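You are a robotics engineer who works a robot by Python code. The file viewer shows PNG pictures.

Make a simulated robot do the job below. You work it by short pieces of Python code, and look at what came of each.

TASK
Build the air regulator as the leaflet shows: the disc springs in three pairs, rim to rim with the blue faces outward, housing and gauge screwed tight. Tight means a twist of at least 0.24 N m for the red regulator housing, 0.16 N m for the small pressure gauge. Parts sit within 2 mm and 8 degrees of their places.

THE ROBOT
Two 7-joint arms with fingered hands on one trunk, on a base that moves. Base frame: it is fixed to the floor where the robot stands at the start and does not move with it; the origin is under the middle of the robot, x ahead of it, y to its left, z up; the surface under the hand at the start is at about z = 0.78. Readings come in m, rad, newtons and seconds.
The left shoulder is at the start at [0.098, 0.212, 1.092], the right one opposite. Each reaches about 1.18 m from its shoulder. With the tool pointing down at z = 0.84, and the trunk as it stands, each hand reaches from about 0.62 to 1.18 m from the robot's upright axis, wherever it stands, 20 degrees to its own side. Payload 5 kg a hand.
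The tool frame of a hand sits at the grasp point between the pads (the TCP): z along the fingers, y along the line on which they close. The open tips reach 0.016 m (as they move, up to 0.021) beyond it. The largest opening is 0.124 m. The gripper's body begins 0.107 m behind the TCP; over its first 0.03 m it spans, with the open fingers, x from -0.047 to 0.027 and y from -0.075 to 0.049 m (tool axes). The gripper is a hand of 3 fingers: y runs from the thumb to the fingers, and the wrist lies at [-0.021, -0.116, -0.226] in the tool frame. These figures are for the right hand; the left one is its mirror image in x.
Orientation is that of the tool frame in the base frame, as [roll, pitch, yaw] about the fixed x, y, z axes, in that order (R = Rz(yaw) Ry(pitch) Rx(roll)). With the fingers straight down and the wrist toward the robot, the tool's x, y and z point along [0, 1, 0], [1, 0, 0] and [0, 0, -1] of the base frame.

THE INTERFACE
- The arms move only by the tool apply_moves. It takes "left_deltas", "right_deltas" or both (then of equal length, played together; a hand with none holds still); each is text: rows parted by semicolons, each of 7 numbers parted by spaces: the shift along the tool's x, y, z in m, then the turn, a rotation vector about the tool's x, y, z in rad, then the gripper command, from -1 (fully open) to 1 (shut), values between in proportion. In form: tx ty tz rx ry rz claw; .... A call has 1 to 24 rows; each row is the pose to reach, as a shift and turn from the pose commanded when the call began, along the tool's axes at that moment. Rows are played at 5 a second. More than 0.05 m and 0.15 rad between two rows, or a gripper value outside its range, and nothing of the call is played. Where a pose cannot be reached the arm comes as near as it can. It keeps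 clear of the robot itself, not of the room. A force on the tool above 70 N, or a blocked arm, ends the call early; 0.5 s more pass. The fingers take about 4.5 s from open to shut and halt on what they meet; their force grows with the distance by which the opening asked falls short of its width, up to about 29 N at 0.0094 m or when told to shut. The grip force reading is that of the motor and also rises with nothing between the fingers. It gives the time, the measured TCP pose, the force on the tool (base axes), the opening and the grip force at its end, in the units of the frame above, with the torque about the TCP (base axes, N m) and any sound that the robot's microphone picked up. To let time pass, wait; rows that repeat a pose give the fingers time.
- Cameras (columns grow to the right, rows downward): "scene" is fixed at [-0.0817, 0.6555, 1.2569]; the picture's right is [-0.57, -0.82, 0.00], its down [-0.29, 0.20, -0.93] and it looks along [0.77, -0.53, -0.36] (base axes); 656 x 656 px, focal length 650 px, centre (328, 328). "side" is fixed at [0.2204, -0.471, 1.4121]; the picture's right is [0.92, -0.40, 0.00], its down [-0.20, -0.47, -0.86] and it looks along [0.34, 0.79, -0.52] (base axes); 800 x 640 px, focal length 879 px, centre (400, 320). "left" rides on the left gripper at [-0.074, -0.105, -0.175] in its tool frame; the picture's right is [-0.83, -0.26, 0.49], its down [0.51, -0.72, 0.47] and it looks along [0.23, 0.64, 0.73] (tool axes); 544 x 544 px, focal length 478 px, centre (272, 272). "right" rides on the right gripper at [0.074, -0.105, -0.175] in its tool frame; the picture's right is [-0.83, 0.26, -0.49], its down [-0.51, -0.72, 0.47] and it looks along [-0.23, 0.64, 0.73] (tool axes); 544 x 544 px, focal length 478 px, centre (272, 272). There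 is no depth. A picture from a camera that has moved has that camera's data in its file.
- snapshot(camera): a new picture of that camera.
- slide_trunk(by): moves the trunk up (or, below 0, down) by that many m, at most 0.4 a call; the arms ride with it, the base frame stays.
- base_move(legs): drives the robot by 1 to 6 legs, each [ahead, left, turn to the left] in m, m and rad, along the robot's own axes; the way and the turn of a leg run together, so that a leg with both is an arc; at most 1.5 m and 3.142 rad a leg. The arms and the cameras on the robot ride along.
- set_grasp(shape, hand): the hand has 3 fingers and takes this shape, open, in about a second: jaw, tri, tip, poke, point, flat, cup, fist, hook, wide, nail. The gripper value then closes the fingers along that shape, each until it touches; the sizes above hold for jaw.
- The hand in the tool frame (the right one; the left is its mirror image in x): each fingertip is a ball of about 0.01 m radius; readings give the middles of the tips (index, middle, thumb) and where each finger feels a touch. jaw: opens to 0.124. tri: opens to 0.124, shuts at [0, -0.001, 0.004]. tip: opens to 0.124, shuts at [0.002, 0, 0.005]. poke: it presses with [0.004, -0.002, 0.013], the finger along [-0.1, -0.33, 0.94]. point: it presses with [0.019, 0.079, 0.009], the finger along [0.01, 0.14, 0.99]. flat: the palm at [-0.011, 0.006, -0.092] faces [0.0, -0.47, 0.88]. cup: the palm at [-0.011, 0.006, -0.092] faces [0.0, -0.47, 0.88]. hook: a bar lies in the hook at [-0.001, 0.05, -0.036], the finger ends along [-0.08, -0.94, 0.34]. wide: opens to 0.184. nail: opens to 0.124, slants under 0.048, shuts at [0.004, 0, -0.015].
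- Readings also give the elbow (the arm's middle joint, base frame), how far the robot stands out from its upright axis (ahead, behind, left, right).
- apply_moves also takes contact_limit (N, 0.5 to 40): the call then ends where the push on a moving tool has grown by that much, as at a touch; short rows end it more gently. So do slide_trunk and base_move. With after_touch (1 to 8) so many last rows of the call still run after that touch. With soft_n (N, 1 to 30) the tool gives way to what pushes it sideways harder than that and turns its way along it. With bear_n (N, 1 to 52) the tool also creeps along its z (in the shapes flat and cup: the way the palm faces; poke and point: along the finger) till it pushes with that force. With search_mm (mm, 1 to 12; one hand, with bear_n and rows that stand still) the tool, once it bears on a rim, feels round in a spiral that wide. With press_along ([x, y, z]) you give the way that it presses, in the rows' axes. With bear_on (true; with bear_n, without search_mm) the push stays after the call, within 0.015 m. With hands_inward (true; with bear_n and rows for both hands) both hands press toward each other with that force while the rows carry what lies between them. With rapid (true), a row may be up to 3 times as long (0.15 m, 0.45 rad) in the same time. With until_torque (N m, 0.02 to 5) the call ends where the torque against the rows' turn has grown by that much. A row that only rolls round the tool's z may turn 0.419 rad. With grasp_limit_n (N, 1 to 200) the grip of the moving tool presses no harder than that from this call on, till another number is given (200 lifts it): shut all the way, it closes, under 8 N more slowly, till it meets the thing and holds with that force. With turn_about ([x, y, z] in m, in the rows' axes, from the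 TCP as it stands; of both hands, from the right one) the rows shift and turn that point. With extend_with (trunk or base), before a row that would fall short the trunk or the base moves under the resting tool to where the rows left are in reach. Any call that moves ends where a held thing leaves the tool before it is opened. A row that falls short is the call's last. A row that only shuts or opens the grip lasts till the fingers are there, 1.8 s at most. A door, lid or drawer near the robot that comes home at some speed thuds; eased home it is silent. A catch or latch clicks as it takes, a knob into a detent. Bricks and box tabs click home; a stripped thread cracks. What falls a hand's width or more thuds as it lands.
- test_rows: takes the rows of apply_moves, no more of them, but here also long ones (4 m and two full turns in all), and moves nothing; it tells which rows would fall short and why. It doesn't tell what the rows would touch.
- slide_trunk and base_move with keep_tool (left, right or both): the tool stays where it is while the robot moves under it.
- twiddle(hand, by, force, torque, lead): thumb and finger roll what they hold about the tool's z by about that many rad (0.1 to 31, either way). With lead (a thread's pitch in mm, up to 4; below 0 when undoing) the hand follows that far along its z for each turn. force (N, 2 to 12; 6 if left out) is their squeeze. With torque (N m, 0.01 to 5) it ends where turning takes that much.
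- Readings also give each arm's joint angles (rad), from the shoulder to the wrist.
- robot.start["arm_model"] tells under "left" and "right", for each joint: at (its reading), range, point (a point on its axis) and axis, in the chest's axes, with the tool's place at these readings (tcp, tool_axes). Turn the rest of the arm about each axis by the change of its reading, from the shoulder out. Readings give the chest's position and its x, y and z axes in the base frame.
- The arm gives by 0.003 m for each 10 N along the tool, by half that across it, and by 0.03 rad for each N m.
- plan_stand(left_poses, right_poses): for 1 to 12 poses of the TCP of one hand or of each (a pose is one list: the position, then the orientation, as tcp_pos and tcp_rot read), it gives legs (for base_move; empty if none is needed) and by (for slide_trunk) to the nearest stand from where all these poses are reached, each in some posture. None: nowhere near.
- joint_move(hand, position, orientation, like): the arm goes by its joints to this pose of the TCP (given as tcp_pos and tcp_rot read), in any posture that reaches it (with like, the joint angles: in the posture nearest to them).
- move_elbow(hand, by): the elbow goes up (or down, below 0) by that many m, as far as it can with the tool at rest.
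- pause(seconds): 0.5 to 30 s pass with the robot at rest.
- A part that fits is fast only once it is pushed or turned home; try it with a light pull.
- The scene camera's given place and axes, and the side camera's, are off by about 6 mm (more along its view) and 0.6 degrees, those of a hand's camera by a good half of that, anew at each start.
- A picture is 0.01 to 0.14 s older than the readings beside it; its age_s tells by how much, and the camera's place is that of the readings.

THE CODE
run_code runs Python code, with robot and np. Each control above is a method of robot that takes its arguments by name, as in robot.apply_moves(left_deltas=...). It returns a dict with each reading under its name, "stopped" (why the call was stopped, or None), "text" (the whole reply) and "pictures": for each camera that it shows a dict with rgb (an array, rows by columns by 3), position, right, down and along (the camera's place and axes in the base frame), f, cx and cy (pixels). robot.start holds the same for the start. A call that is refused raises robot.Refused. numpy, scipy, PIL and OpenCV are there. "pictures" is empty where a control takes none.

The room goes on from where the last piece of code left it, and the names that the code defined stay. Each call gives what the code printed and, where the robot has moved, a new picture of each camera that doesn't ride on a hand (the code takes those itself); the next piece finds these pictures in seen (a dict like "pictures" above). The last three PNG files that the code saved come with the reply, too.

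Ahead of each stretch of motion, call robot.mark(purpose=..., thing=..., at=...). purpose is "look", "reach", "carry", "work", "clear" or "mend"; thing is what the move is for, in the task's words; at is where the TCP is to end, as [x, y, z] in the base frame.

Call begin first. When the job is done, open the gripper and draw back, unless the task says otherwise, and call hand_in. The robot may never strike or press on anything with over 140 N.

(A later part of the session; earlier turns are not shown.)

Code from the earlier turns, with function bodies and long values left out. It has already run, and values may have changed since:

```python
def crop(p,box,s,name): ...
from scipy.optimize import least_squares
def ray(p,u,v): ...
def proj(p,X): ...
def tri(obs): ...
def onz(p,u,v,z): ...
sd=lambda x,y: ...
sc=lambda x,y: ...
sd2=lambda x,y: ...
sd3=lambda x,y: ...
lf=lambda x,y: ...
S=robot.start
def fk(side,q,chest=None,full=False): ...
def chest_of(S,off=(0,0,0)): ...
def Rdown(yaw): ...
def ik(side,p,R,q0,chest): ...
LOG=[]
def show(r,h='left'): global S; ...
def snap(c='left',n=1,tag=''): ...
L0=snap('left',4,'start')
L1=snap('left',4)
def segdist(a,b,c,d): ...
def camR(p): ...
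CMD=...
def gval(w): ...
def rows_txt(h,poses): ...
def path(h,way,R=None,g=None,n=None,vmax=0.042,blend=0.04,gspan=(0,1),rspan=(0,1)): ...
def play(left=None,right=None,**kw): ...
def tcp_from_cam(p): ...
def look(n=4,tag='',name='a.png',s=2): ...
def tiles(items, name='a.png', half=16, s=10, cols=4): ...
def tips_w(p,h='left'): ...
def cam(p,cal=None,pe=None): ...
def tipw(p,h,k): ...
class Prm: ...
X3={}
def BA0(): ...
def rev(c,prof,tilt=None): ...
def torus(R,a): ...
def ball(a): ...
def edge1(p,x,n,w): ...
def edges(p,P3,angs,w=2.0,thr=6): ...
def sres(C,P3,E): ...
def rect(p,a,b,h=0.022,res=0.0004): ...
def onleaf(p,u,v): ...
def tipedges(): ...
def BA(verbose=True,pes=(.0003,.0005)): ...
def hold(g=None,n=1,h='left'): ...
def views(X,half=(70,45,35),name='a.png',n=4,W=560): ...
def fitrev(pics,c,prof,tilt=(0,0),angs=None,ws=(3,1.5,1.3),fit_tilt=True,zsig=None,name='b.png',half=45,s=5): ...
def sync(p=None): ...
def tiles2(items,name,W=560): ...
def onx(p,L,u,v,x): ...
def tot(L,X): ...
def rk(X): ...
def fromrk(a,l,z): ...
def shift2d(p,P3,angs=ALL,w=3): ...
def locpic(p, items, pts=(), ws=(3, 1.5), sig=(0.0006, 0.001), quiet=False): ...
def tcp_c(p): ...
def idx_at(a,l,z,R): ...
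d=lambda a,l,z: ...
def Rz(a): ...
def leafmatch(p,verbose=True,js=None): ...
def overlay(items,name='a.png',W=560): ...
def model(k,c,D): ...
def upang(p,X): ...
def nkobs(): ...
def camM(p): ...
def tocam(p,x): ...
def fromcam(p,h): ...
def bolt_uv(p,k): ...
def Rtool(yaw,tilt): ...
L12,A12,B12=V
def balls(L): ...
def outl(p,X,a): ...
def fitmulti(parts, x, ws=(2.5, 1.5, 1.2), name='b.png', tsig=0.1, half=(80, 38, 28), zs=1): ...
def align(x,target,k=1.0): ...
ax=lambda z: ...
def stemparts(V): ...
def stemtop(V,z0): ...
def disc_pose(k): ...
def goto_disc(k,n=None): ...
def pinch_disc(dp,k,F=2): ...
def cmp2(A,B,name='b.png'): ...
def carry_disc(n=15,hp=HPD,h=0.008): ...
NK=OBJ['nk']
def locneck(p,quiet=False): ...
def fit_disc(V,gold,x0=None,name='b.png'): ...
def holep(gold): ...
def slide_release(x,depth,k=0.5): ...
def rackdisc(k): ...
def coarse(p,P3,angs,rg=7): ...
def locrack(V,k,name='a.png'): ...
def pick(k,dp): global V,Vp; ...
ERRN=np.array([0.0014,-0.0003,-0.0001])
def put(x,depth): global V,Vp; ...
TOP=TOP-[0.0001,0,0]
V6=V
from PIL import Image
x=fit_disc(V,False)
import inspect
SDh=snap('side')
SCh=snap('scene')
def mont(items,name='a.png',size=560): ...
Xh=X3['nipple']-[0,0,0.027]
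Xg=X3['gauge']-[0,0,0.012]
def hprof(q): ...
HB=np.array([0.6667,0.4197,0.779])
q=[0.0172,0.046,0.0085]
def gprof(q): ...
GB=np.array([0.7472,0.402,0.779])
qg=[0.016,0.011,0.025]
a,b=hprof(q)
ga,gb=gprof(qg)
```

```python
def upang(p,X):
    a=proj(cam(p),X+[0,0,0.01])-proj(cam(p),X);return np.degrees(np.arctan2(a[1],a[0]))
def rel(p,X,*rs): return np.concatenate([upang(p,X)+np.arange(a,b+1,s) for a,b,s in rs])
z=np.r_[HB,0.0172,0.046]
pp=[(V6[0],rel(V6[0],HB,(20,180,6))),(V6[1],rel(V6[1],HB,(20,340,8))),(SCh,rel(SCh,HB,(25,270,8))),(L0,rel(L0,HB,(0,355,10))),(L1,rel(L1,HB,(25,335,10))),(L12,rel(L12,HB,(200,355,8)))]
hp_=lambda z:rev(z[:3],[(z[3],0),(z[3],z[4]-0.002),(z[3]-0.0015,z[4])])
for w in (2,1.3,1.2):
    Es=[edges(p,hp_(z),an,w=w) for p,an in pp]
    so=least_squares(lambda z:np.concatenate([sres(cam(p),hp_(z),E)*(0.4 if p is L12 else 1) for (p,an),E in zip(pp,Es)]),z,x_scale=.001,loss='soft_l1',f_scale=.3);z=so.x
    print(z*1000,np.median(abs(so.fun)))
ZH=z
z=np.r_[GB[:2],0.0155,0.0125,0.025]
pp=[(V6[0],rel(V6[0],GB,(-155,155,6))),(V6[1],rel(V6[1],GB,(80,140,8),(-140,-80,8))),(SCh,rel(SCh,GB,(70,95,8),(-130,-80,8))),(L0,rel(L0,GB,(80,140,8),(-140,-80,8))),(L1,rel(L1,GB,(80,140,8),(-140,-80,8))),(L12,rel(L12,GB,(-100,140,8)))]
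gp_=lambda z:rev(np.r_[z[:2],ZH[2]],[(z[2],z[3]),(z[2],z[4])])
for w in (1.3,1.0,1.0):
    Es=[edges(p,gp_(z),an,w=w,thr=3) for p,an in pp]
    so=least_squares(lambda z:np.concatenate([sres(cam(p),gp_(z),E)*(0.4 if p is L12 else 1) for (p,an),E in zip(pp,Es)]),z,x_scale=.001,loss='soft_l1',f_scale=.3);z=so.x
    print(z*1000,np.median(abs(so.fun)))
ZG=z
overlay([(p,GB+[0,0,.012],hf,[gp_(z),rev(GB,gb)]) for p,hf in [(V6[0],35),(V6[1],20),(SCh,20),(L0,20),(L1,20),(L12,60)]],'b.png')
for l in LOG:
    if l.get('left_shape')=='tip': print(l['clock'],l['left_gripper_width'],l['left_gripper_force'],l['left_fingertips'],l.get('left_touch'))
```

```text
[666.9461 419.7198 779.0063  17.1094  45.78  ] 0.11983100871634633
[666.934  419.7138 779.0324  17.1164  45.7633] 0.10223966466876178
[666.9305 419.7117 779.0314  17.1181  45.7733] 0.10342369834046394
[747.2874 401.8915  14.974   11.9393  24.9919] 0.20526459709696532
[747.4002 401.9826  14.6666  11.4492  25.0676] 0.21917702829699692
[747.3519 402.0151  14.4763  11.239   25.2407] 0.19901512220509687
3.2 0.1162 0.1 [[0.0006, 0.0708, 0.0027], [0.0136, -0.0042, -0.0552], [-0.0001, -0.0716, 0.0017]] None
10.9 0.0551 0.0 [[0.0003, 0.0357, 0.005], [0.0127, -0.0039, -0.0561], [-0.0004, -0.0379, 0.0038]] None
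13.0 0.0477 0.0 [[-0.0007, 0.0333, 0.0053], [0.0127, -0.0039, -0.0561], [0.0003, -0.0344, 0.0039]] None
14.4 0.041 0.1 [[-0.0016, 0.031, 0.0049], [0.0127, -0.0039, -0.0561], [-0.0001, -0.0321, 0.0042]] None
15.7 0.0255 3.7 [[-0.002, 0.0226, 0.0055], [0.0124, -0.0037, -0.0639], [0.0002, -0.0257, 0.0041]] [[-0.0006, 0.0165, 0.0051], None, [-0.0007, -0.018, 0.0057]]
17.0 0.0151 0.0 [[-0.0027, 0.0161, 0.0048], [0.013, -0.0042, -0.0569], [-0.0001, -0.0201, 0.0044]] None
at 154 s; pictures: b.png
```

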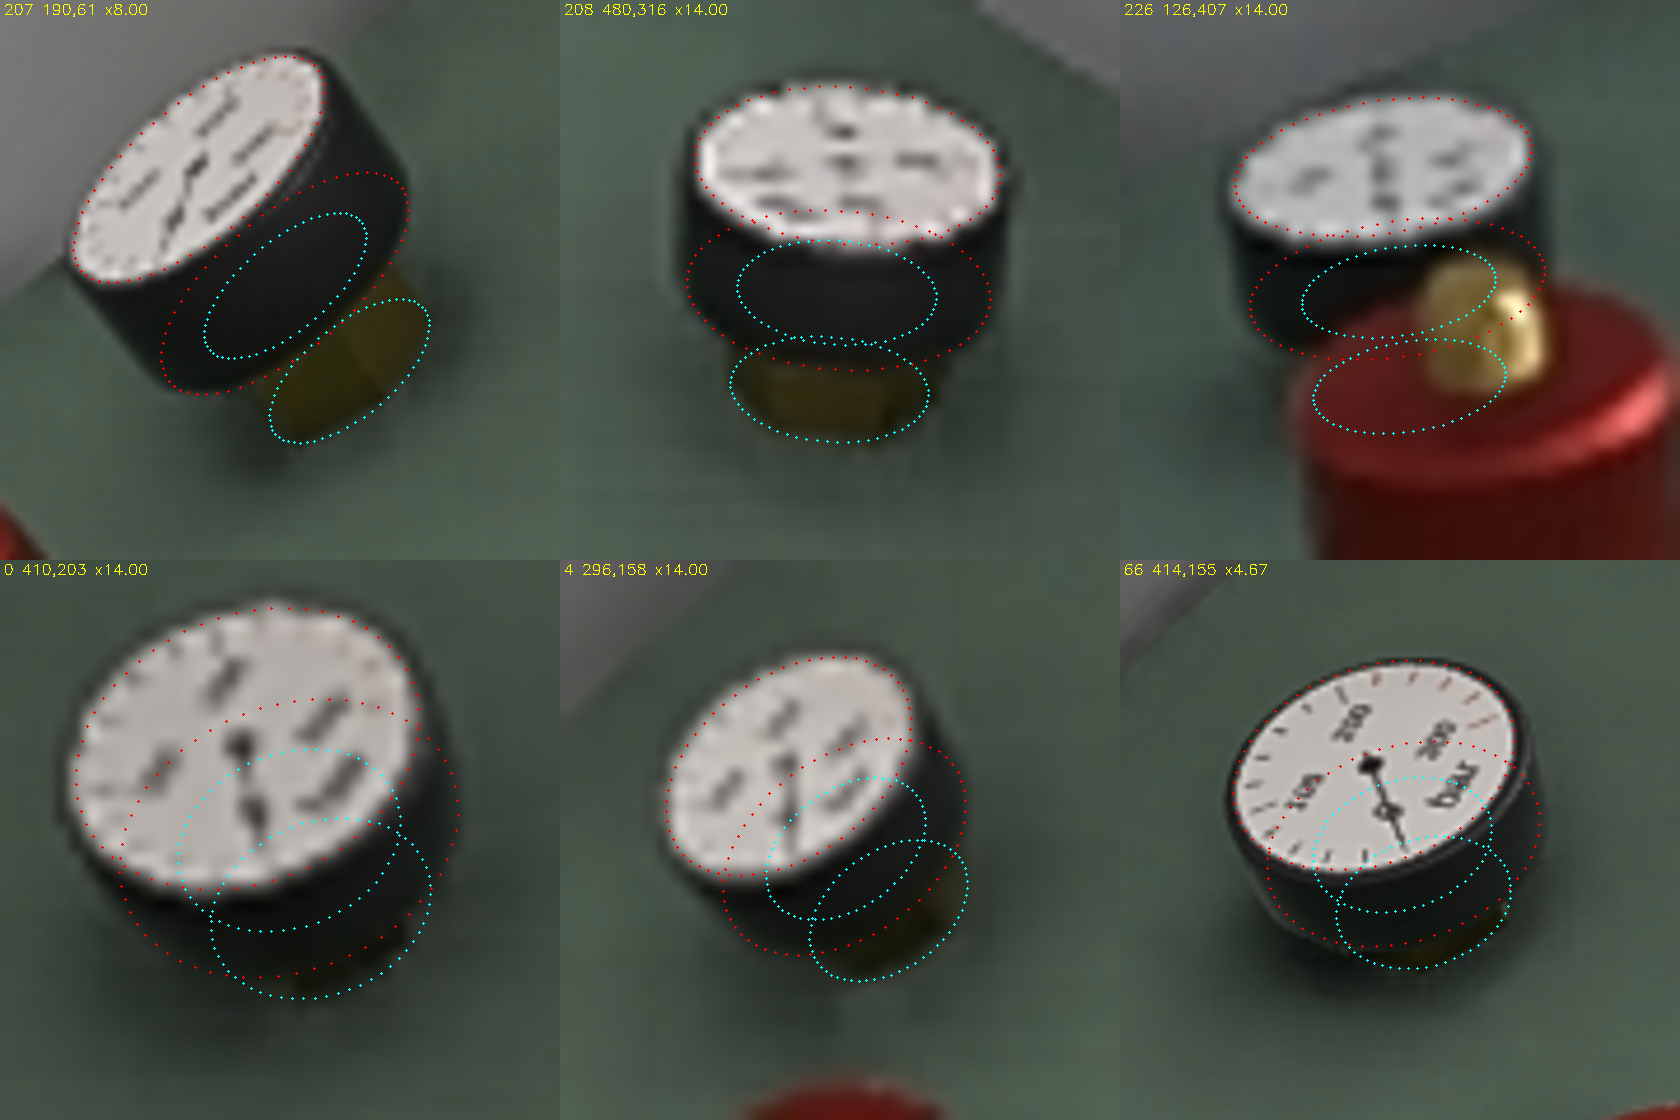

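```python
HB=ZH[:3].copy(); GB=np.r_[ZG[:2],ZH[2]]
HPROF=[(0.0171,0),(0.0171,0.0438),(0.0156,0.0458)]; NPROF=[(0.005,0.0458),(0.005,0.0535),(0.0038,0.0548)]
PM=np.array([-0.001,-0.0005,0.0047])
RH=Rdown(1.4); ERRH=np.array([0.0013,-0.0007,0.0002])
tgt=HB+[0,0,0.035]-RH@PM-ERRH
robot.mark(purpose='clear',thing='disc spring',at=list(CMD['left']['p']))
r=show(robot.set_grasp(shape='tip',hand='left')); CMD['left']['g']=-1.0
print(r['left_fingertips'],r.get('left_touch'))
Vs=views(NK+[0,0,0.012],half=(70,32,24),name='b.png'); locneck(Vs[0])
robot.mark(purpose='reach',thing='regulator housing',at=list(tgt))
c=CMD['left']
ps=path('left',[np.r_[c['p'][:2],0.905],[0.59,0.19,0.905],tgt+[0,0,0.07],tgt],RH,g=gval(0.048),blend=0.05,rspan=(0.15,0.8),gspan=(0.15,0.8),n=24)
print(robot.test_rows(left_deltas=rows_txt('left',ps))['text'][:300])
r=play(left=ps)
V=views(HB+[0,0,0.03],half=(110,50,50))
```

```text
t 154.8 stop: None |pos [0.6283, 0.0045, 0.8557] rot [3.082, 0.0, 1.102] F [-0.1, -0.1, 0.1] M [0.01, 0.0, -0.03] w 0.1121 gf 0.1
[[0.0001, 0.0651, 0.0045], [0.0136, -0.005, -0.0567], [-0.0016, -0.0689, 0.0033]] None
pic 227 tcp(cam) [0.627  0.0055 0.8559] [ 3.0824 -0.0004  1.1018]
pose corr 227 [ 1.2426  0.0568 -1.3637 -2.1979  1.6222  0.6066] med 0.32
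every row is in reach
left fingertips at the last pose, as now bent (base frame): [[0.734, 0.408, 0.816], [0.665, 0.433, 0.877], [0.596, 0.432, 0.818]]
t 162.3 stop: None |pos [0.6667, 0.4193, 0.8193] rot [-3.138, 0.002, 1.399] F [0.0, -0.3, -0.5] M [0.0, -0.04, -0.02] w 0.0548 gf 0.0
   cmd [0.6663 0.4213 0.8185] tips [-0.0005, 0.0393, 0.0052] [0.0006, -0.0348, 0.0042] {"left joints allow a turn about the tool's z of": [1.92, -2.967]}
pic 230 tcp(cam) [0.6669 0.421  0.8173] [-3.1366  0.0022  1.3995]
at 162 s; pictures: scene, side, b.png, a.png
```

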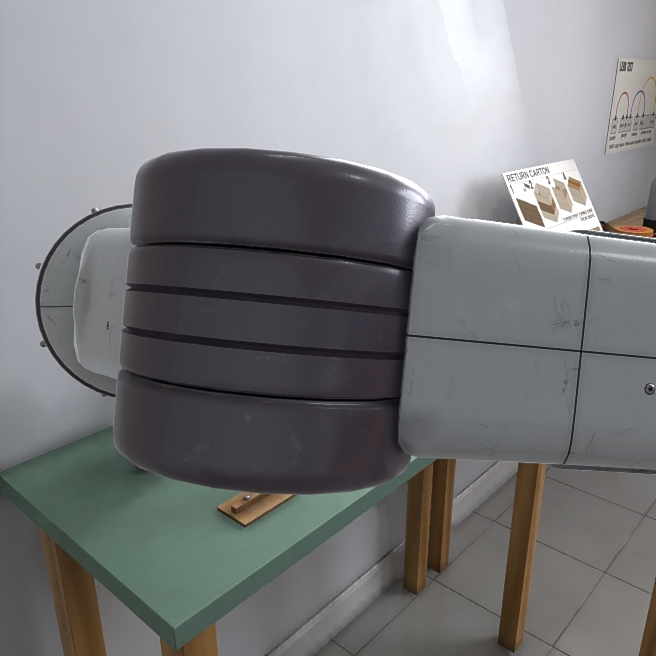

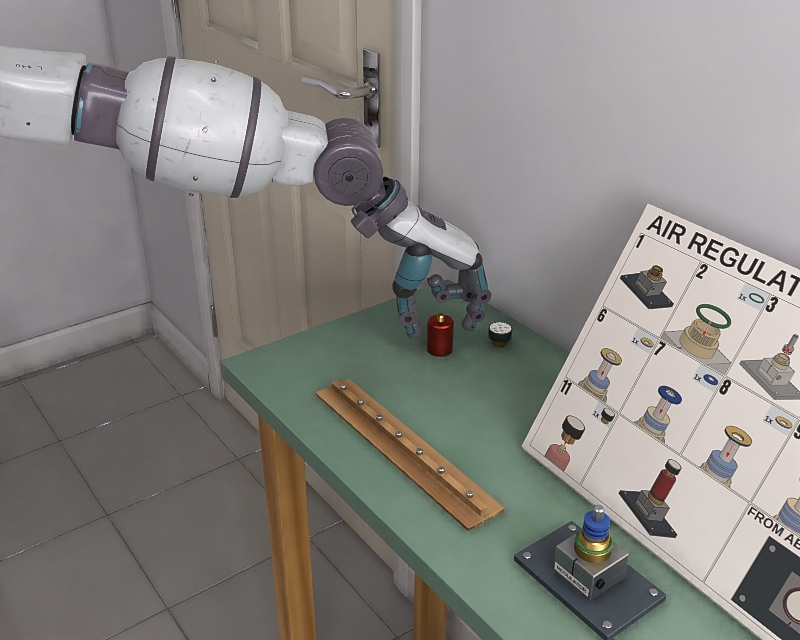

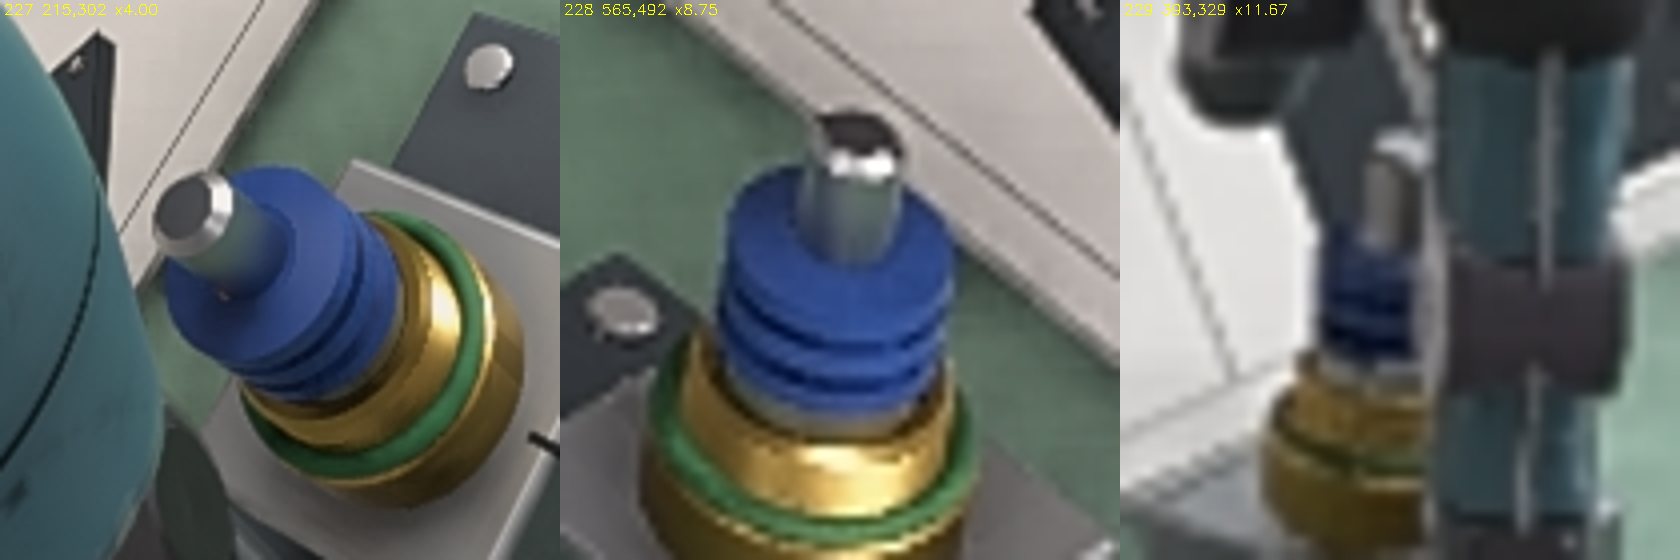

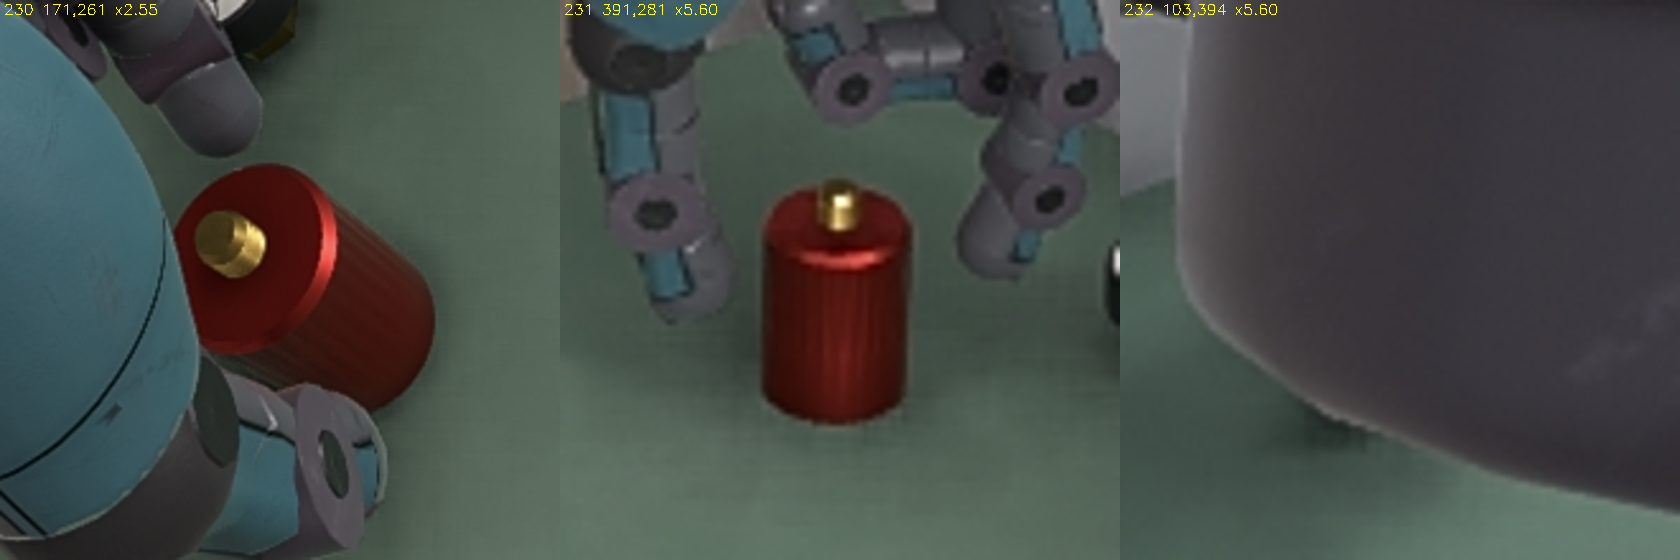

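```python
L=V[0]
locpic(L,[(rev(HB,HPROF),rel(L,HB,(-15,200,5))),(rev(HB,NPROF),rel(L,HB,(-100,100,10)))],ws=(4,2,1.3),sig=(.0009,.0015))
t,Rt=tcp_c(L);print('housing grasp pt in tool',Rt.T@(HB+[0,0,.035]-t)*1000,'err',(t-CMD['left']['p'])*1000, 'reading-based',Rt.T@(HB+[0,0,.035]-(np.array(S['left_tcp_pos'])-[.0005,-.0008,.0011]))*1000)
b=balls(L)
overlay([(p,HB+[0,0,.03],hf,[rev(HB,HPROF),rev(HB,NPROF),outl(p,b[0],0.0092),outl(p,b[1],0.0107)]) for p,hf in [(L,110),(V[1],50)]],'a.png',W=700)
VH=V
print(S['left_joint angles'],S['left_elbow'],S['chest position'])
```

```text
pose corr 230 [ 0.8835  0.663  -0.2971  0.1705 -0.0712  0.0838] med 0.27
housing grasp pt in tool [-2.082  -0.4483  3.0125] err [ 1.4495  0.3781 -1.4939] reading-based [-0.2498  0.8066  4.1651]
[-0.538, 2.012, 0.888, 1.471, 1.702, -0.644, 0.127] [0.1348, 0.5304, 1.1633] [-0.0981, -0.0988, 1.104]
at 162 s; pictures: none, as the robot has not moved
```

```python
overlay([(p,HB+[0,0,.03],hf,[rev(HB,HPROF),rev(HB,NPROF),outl(p,b[0],0.0092),outl(p,b[1],0.0107)]) for p,hf in [(L,110),(V[1],45)]],'a.png')
Image.fromarray(L['rgb']).resize((1088,1088),Image.LANCZOS).save('c.png')
```

```text
at 162 s; pictures: a.png, c.png
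```

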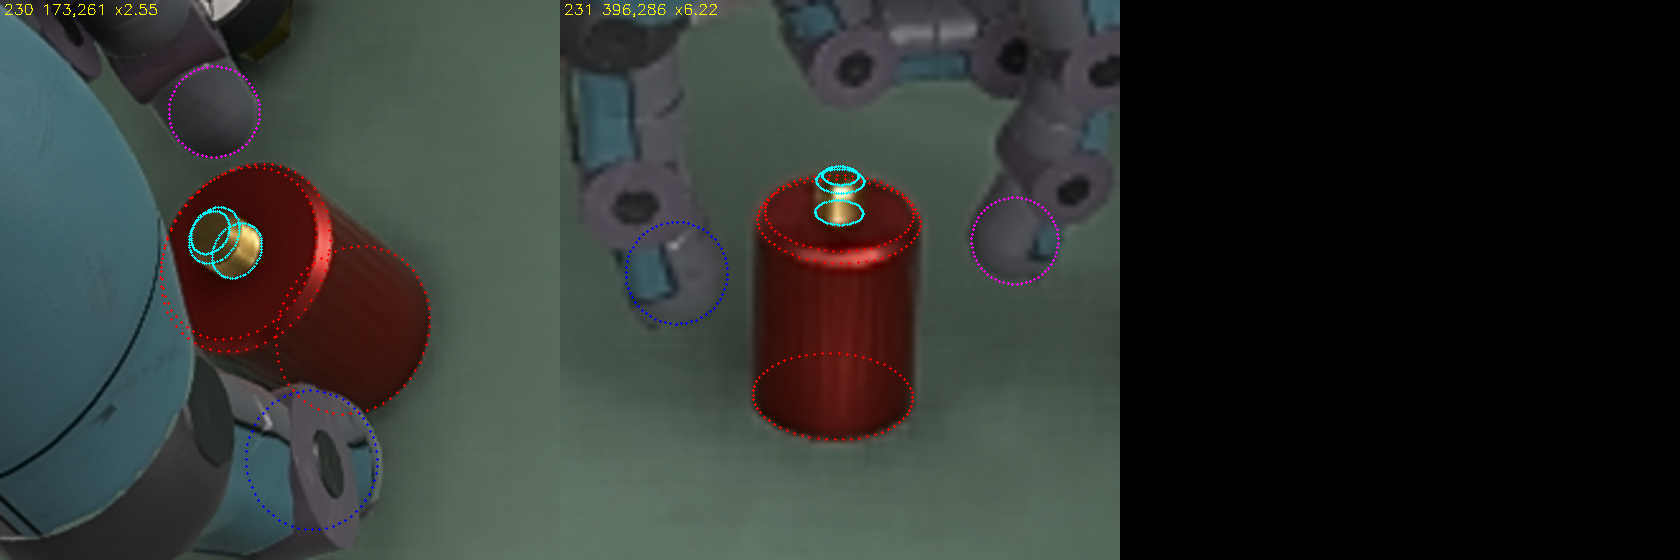

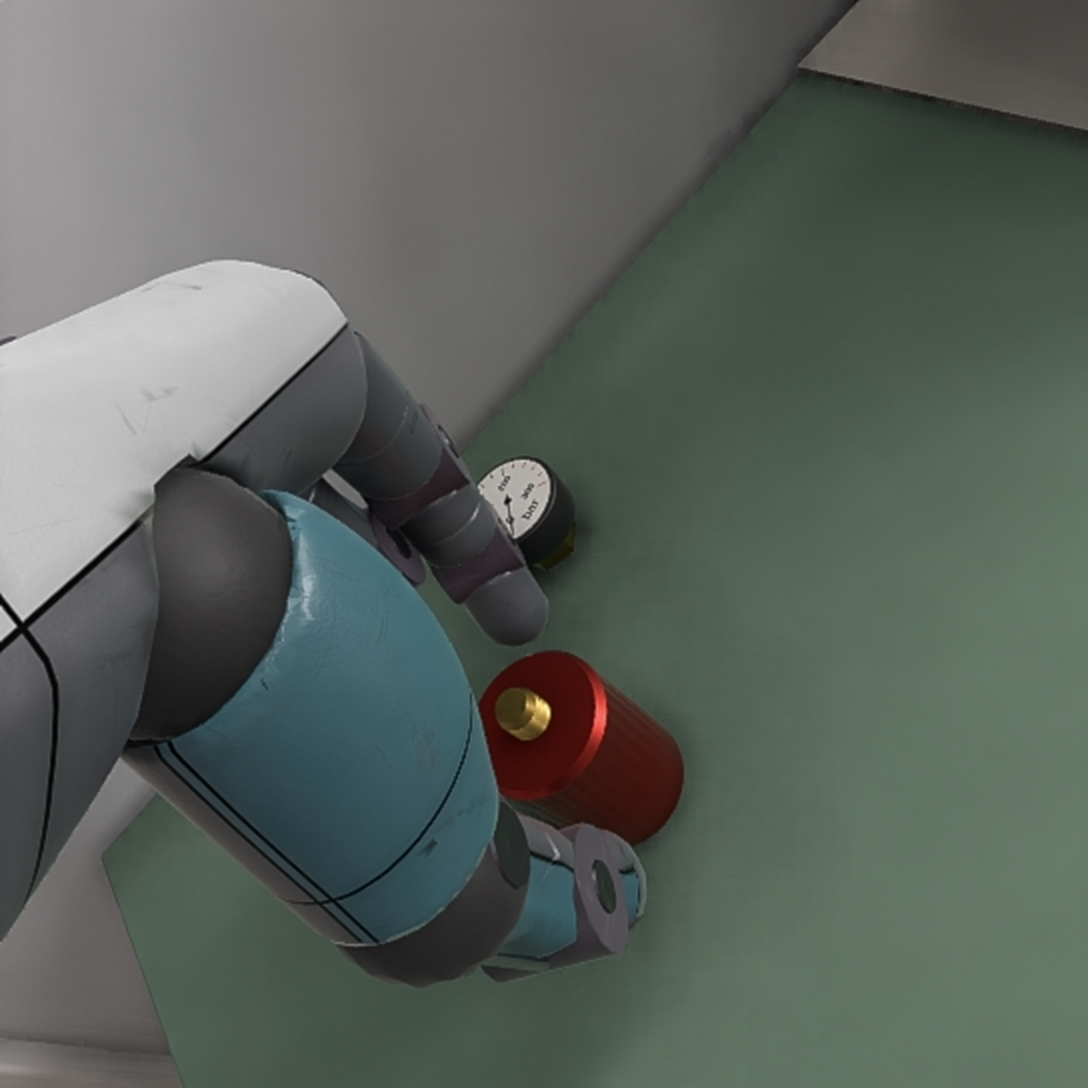

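```python
c=CMD['left'];p=c['p']+c['R']@np.array([-0.0012,-0.0007,0]);R=c['R']
robot.mark(purpose='reach',thing='regulator housing',at=list(p))
r=play(left=[(p,R,gval(0.042)),(p,R,1.0)],grasp_limit_n=7)
V=views(HB+[0,0,0.03],half=(110,45,50))
```

```text
t 164.3 stop: None |pos [0.6658, 0.4196, 0.8189] rot [-3.138, 0.002, 1.399] F [-0.2, -0.1, 0.6] M [0.0, 0.0, -0.01] w 0.0308 gf 6.6
   cmd [0.6654 0.4202 0.8185] tips [-0.0008, 0.0252, 0.0048] [-0.0003, -0.0247, 0.0031] {'left_touch': [[-0.0007, 0.0177, 0.0049], None, [0.0, -0.0156, 0.003]], "left joints allow a turn about the tool's z of": [1.92, -2.967]}
pic 233 tcp(cam) [0.6659 0.4196 0.8191] [-3.1359  0.0002  1.3988]
at 164 s; pictures: scene, side, a.png
```

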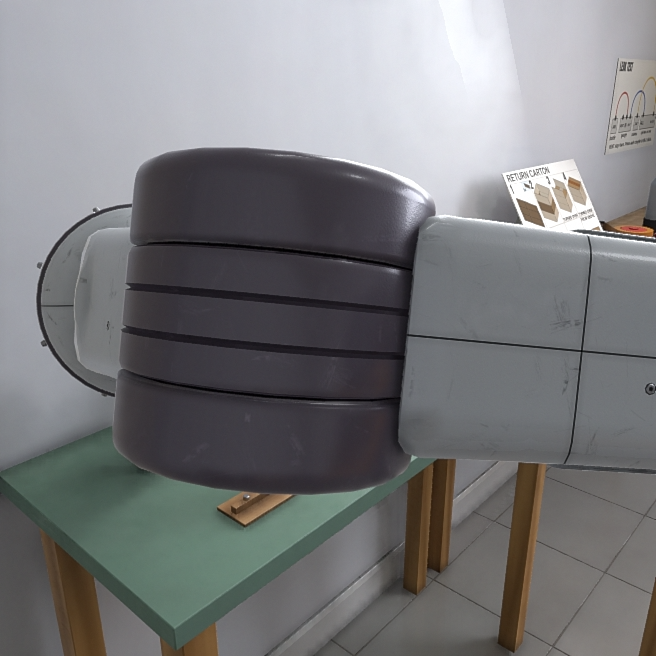

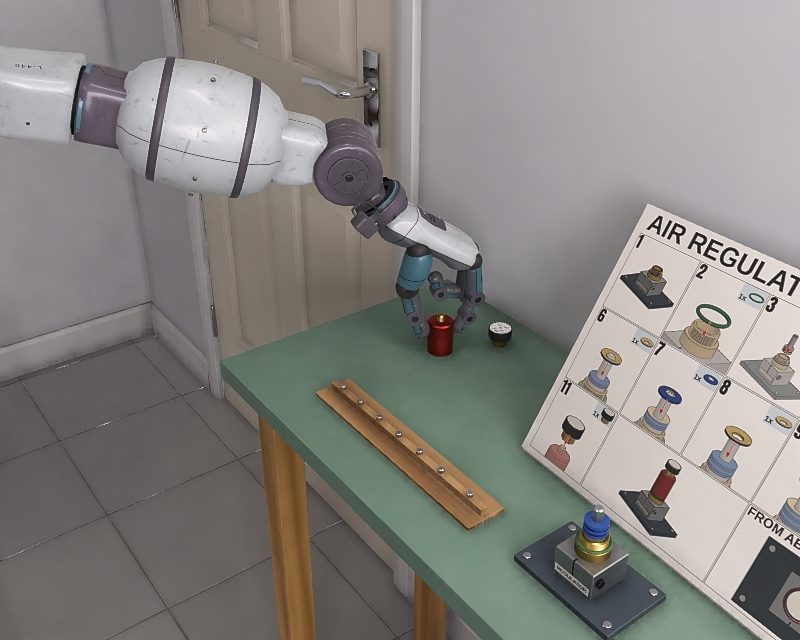

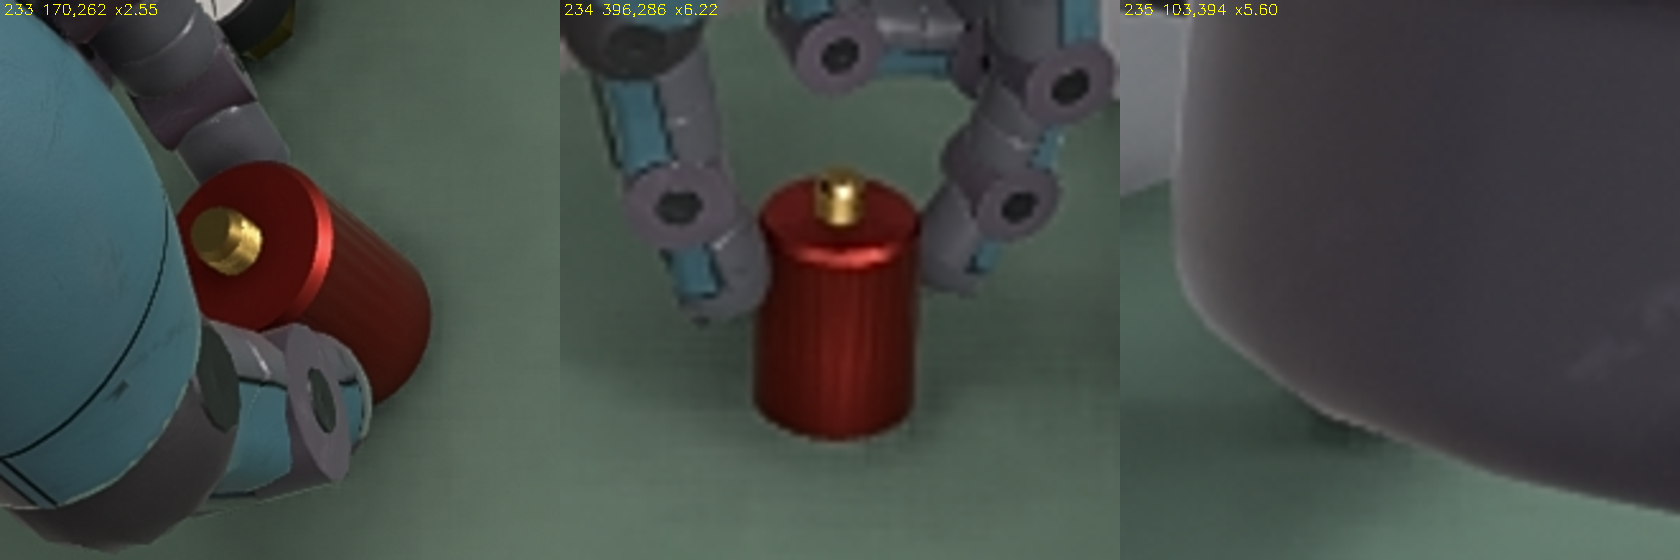

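```python
RNH=Rdown(1.1); HPH=np.array([-0.0005,0.0008,0.0385])
tgt=TOP+[0,0,0.006]-RNH@HPH-ERRN
robot.mark(purpose='carry',thing='regulator housing',at=list(tgt-[0,0,0.039]))
c=CMD['left']
ps=path('left',[np.r_[c['p'][:2],0.885],[0.595,0.19,0.93],tgt+[-0.003,0.025,0.012],tgt],RNH,blend=0.05,rspan=(0.15,0.9),n=24)
r=play(left=ps)
V=views(TOP+[0,0,0.012],half=(130,60,45)); locneck(V[0])
def fit_h(V,x0=None,name='b.png',ws=(4,2.5,1.5,1.2),sc=True):
    L,A,B=V;t,Rt=tcp_c(L)
    x=np.r_[t+Rt@HPH,0,0] if x0 is None else np.array(x0)
    X=x[:3]+[0,0,.02]
    parts=[(L,HPROF,rel(L,X,(-10,170,5))),(L,NPROF,rel(L,X,(-100,100,10))),(A,HPROF,rel(A,X,(25,80,7),(95,265,7),(280,335,7))),(A,NPROF,rel(A,X,(-100,-60,10),(60,100,10)))]
    if sc: parts+=[(B,HPROF,rel(B,X,(100,262,8)))]
    x=fitmulti(parts,x,ws=ws)
    print('bottom-NK',(x[:3]-NK)*1000,'in tool',Rt.T@(x[:3]-t)*1000,'err',(t-CMD['left']['p'])*1000)
    if name: overlay([(p,x[:3]+[0,0,.012],hf,[rev(x[:3],HPROF,x[3:]),rev(x[:3],NPROF,x[3:]),rev(NK,[(0.0126,0),(0.0168,-0.010)])]) for p,hf in zip(V,(120,55,42))],name)
    return x
x=fit_h(V)
```

```text
t 169.6 stop: None |pos [0.6216, 0.0034, 0.9167] rot [-3.141, -0.002, 1.096] F [0.8, 0.2, -1.3] M [0.01, -0.01, 0.01] w 0.0298 gf 7.1
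   cmd [0.6208 0.0047 0.9155] tips [-0.0008, 0.0252, 0.0048] [-0.0008, -0.0251, 0.0034] {'left_touch': [[-0.0022, 0.0179, 0.0049], None, [0.0004, -0.0163, 0.0031]], "left joints allow a turn about the tool's z of": [1.571, -1.047]}
pic 236 tcp(cam) [0.6212 0.0039 0.9143] [-3.1405  0.0005  1.0956]
pose corr 236 [ 0.811   0.8849  0.3496 -0.6161  0.2078  0.6235] med 0.38
fit [0.6222 0.0032 0.8765] tilt deg [-0.5855 -1.1164] n [35, 19, 40, 7, 18] med 0.15
bottom-NK [-0.6827 -0.0409 37.6847] in tool [-1.1733  0.9782 38.1301] err [ 1.1254  0.0637 -0.8856]
at 170 s; pictures: scene, side, a.png, b.png
```

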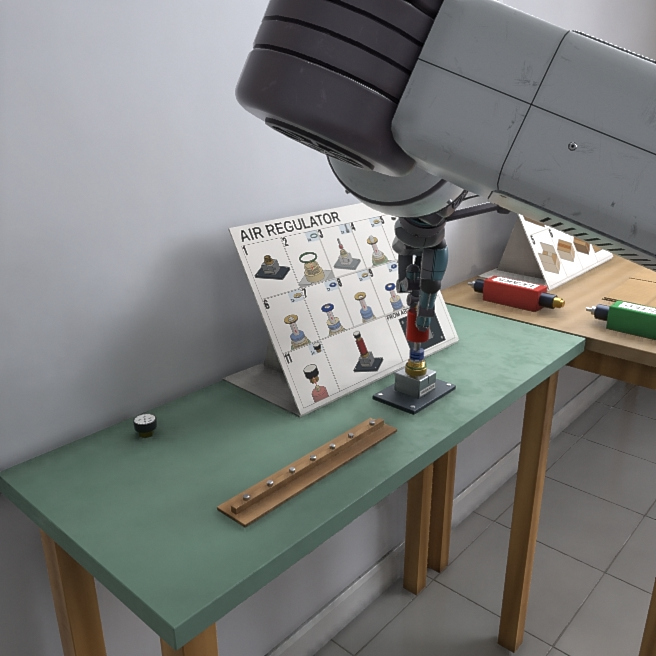

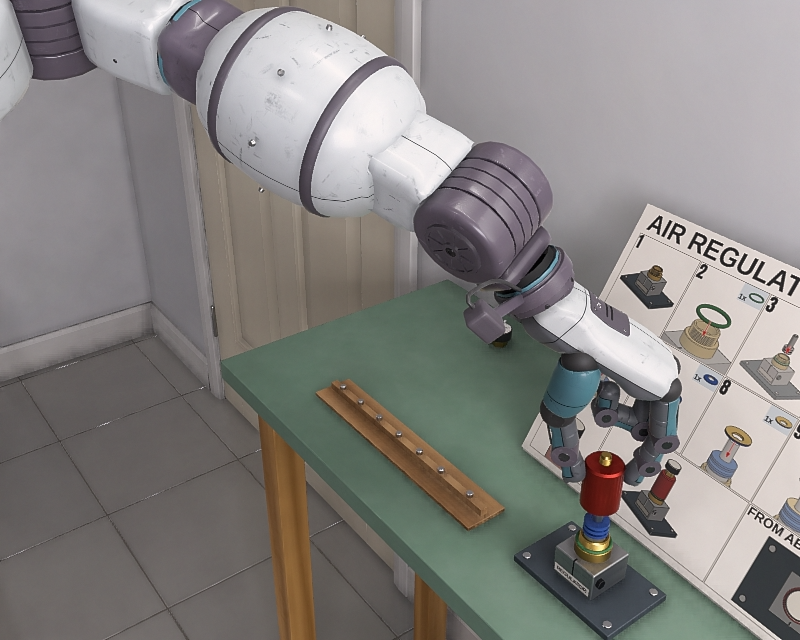

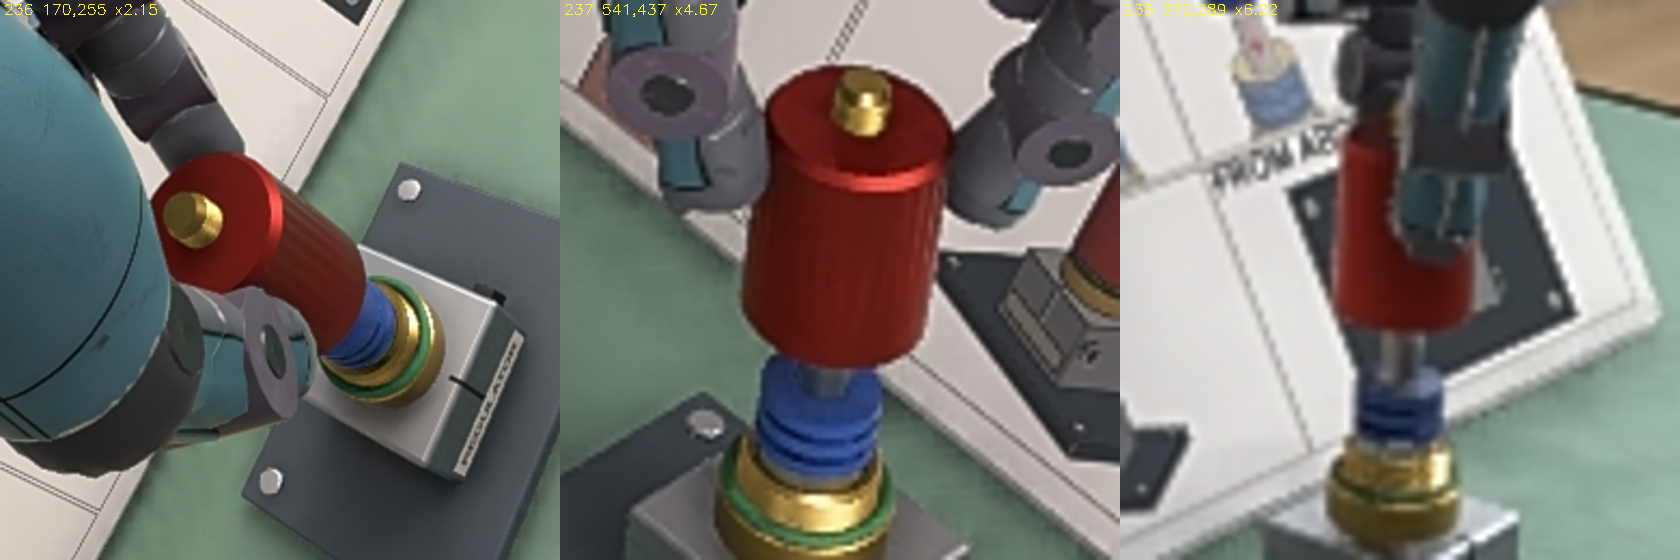

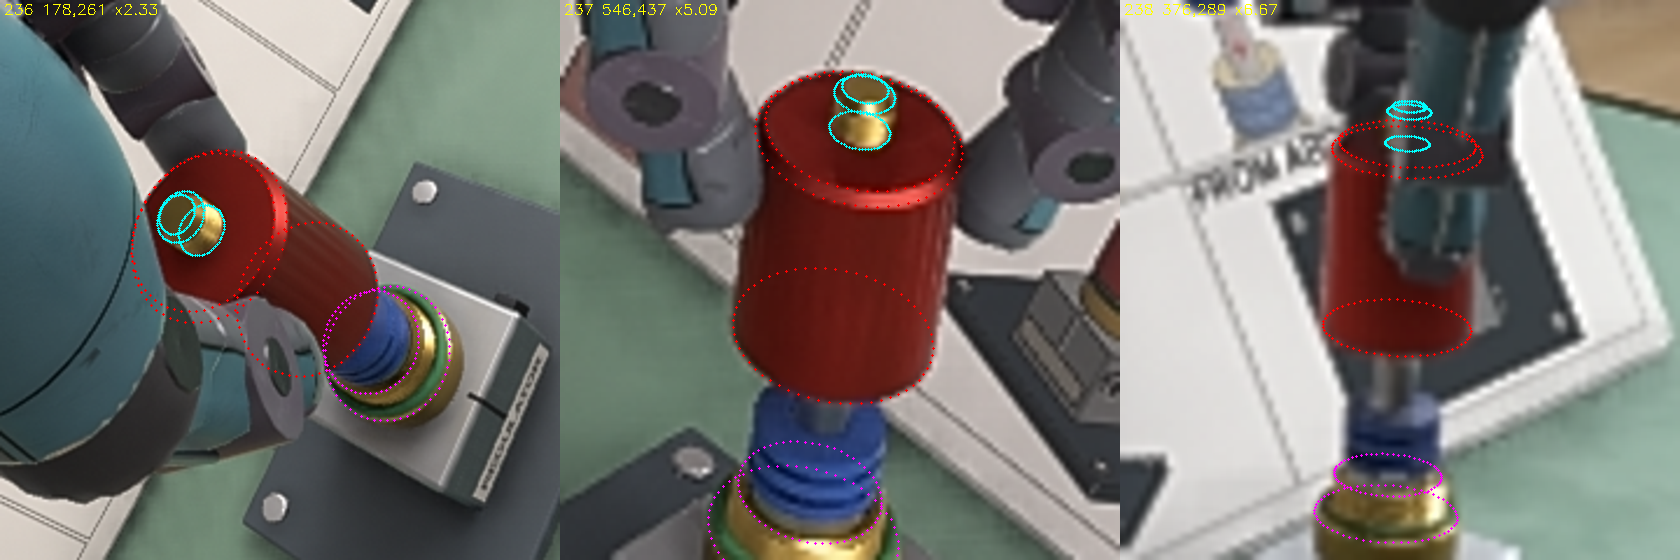

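```python
hc=tocam(V[0],x)
p,R=align(x,NK+[0,0,0.0025])
c=CMD['left']
ps=path('left',[p+[0,0,0.026],p],R,blend=0.004,rspan=(0,0.45),n=8)
r=play(left=ps)
V=views(NK+[0,0,0.015],half=(120,55,42)); locneck(V[0])
x=fit_h(V,fromcam(V[0],hc),ws=(2.5,1.5,1.2))
```

```text
t 171.6 stop: None |pos [0.6236, 0.0027, 0.8818] rot [-3.115, -0.001, 1.096] F [0.3, 0.1, -0.9] M [0.01, 0.03, 0.0] w 0.0303 gf 6.7
   cmd [0.6223 0.0043 0.8804] tips [-0.0008, 0.0252, 0.0048] [-0.0001, -0.0256, 0.0038] {'left_touch': [[-0.0014, 0.0185, 0.0051], None, [0.0003, -0.0158, 0.0035]], "left joints allow a turn about the tool's z of": [1.571, -1.047]}
pic 239 tcp(cam) [0.6239 0.0034 0.8811] [-3.1168 -0.0016  1.0965]
pose corr 239 [ 0.1529  0.634  -0.6005 -0.408   0.453  -0.0364] med 0.24
fit [0.6233 0.0031 0.842 ] tilt deg [0.0373 0.8265] n [32, 16, 37, 8, 21] med 0.15
bottom-NK [ 0.3492 -0.1625  3.1629] in tool [-1.1319  0.7872 38.3988] err [ 1.6436 -0.3194  0.0225]
at 172 s; pictures: scene, side, a.png, b.png
```

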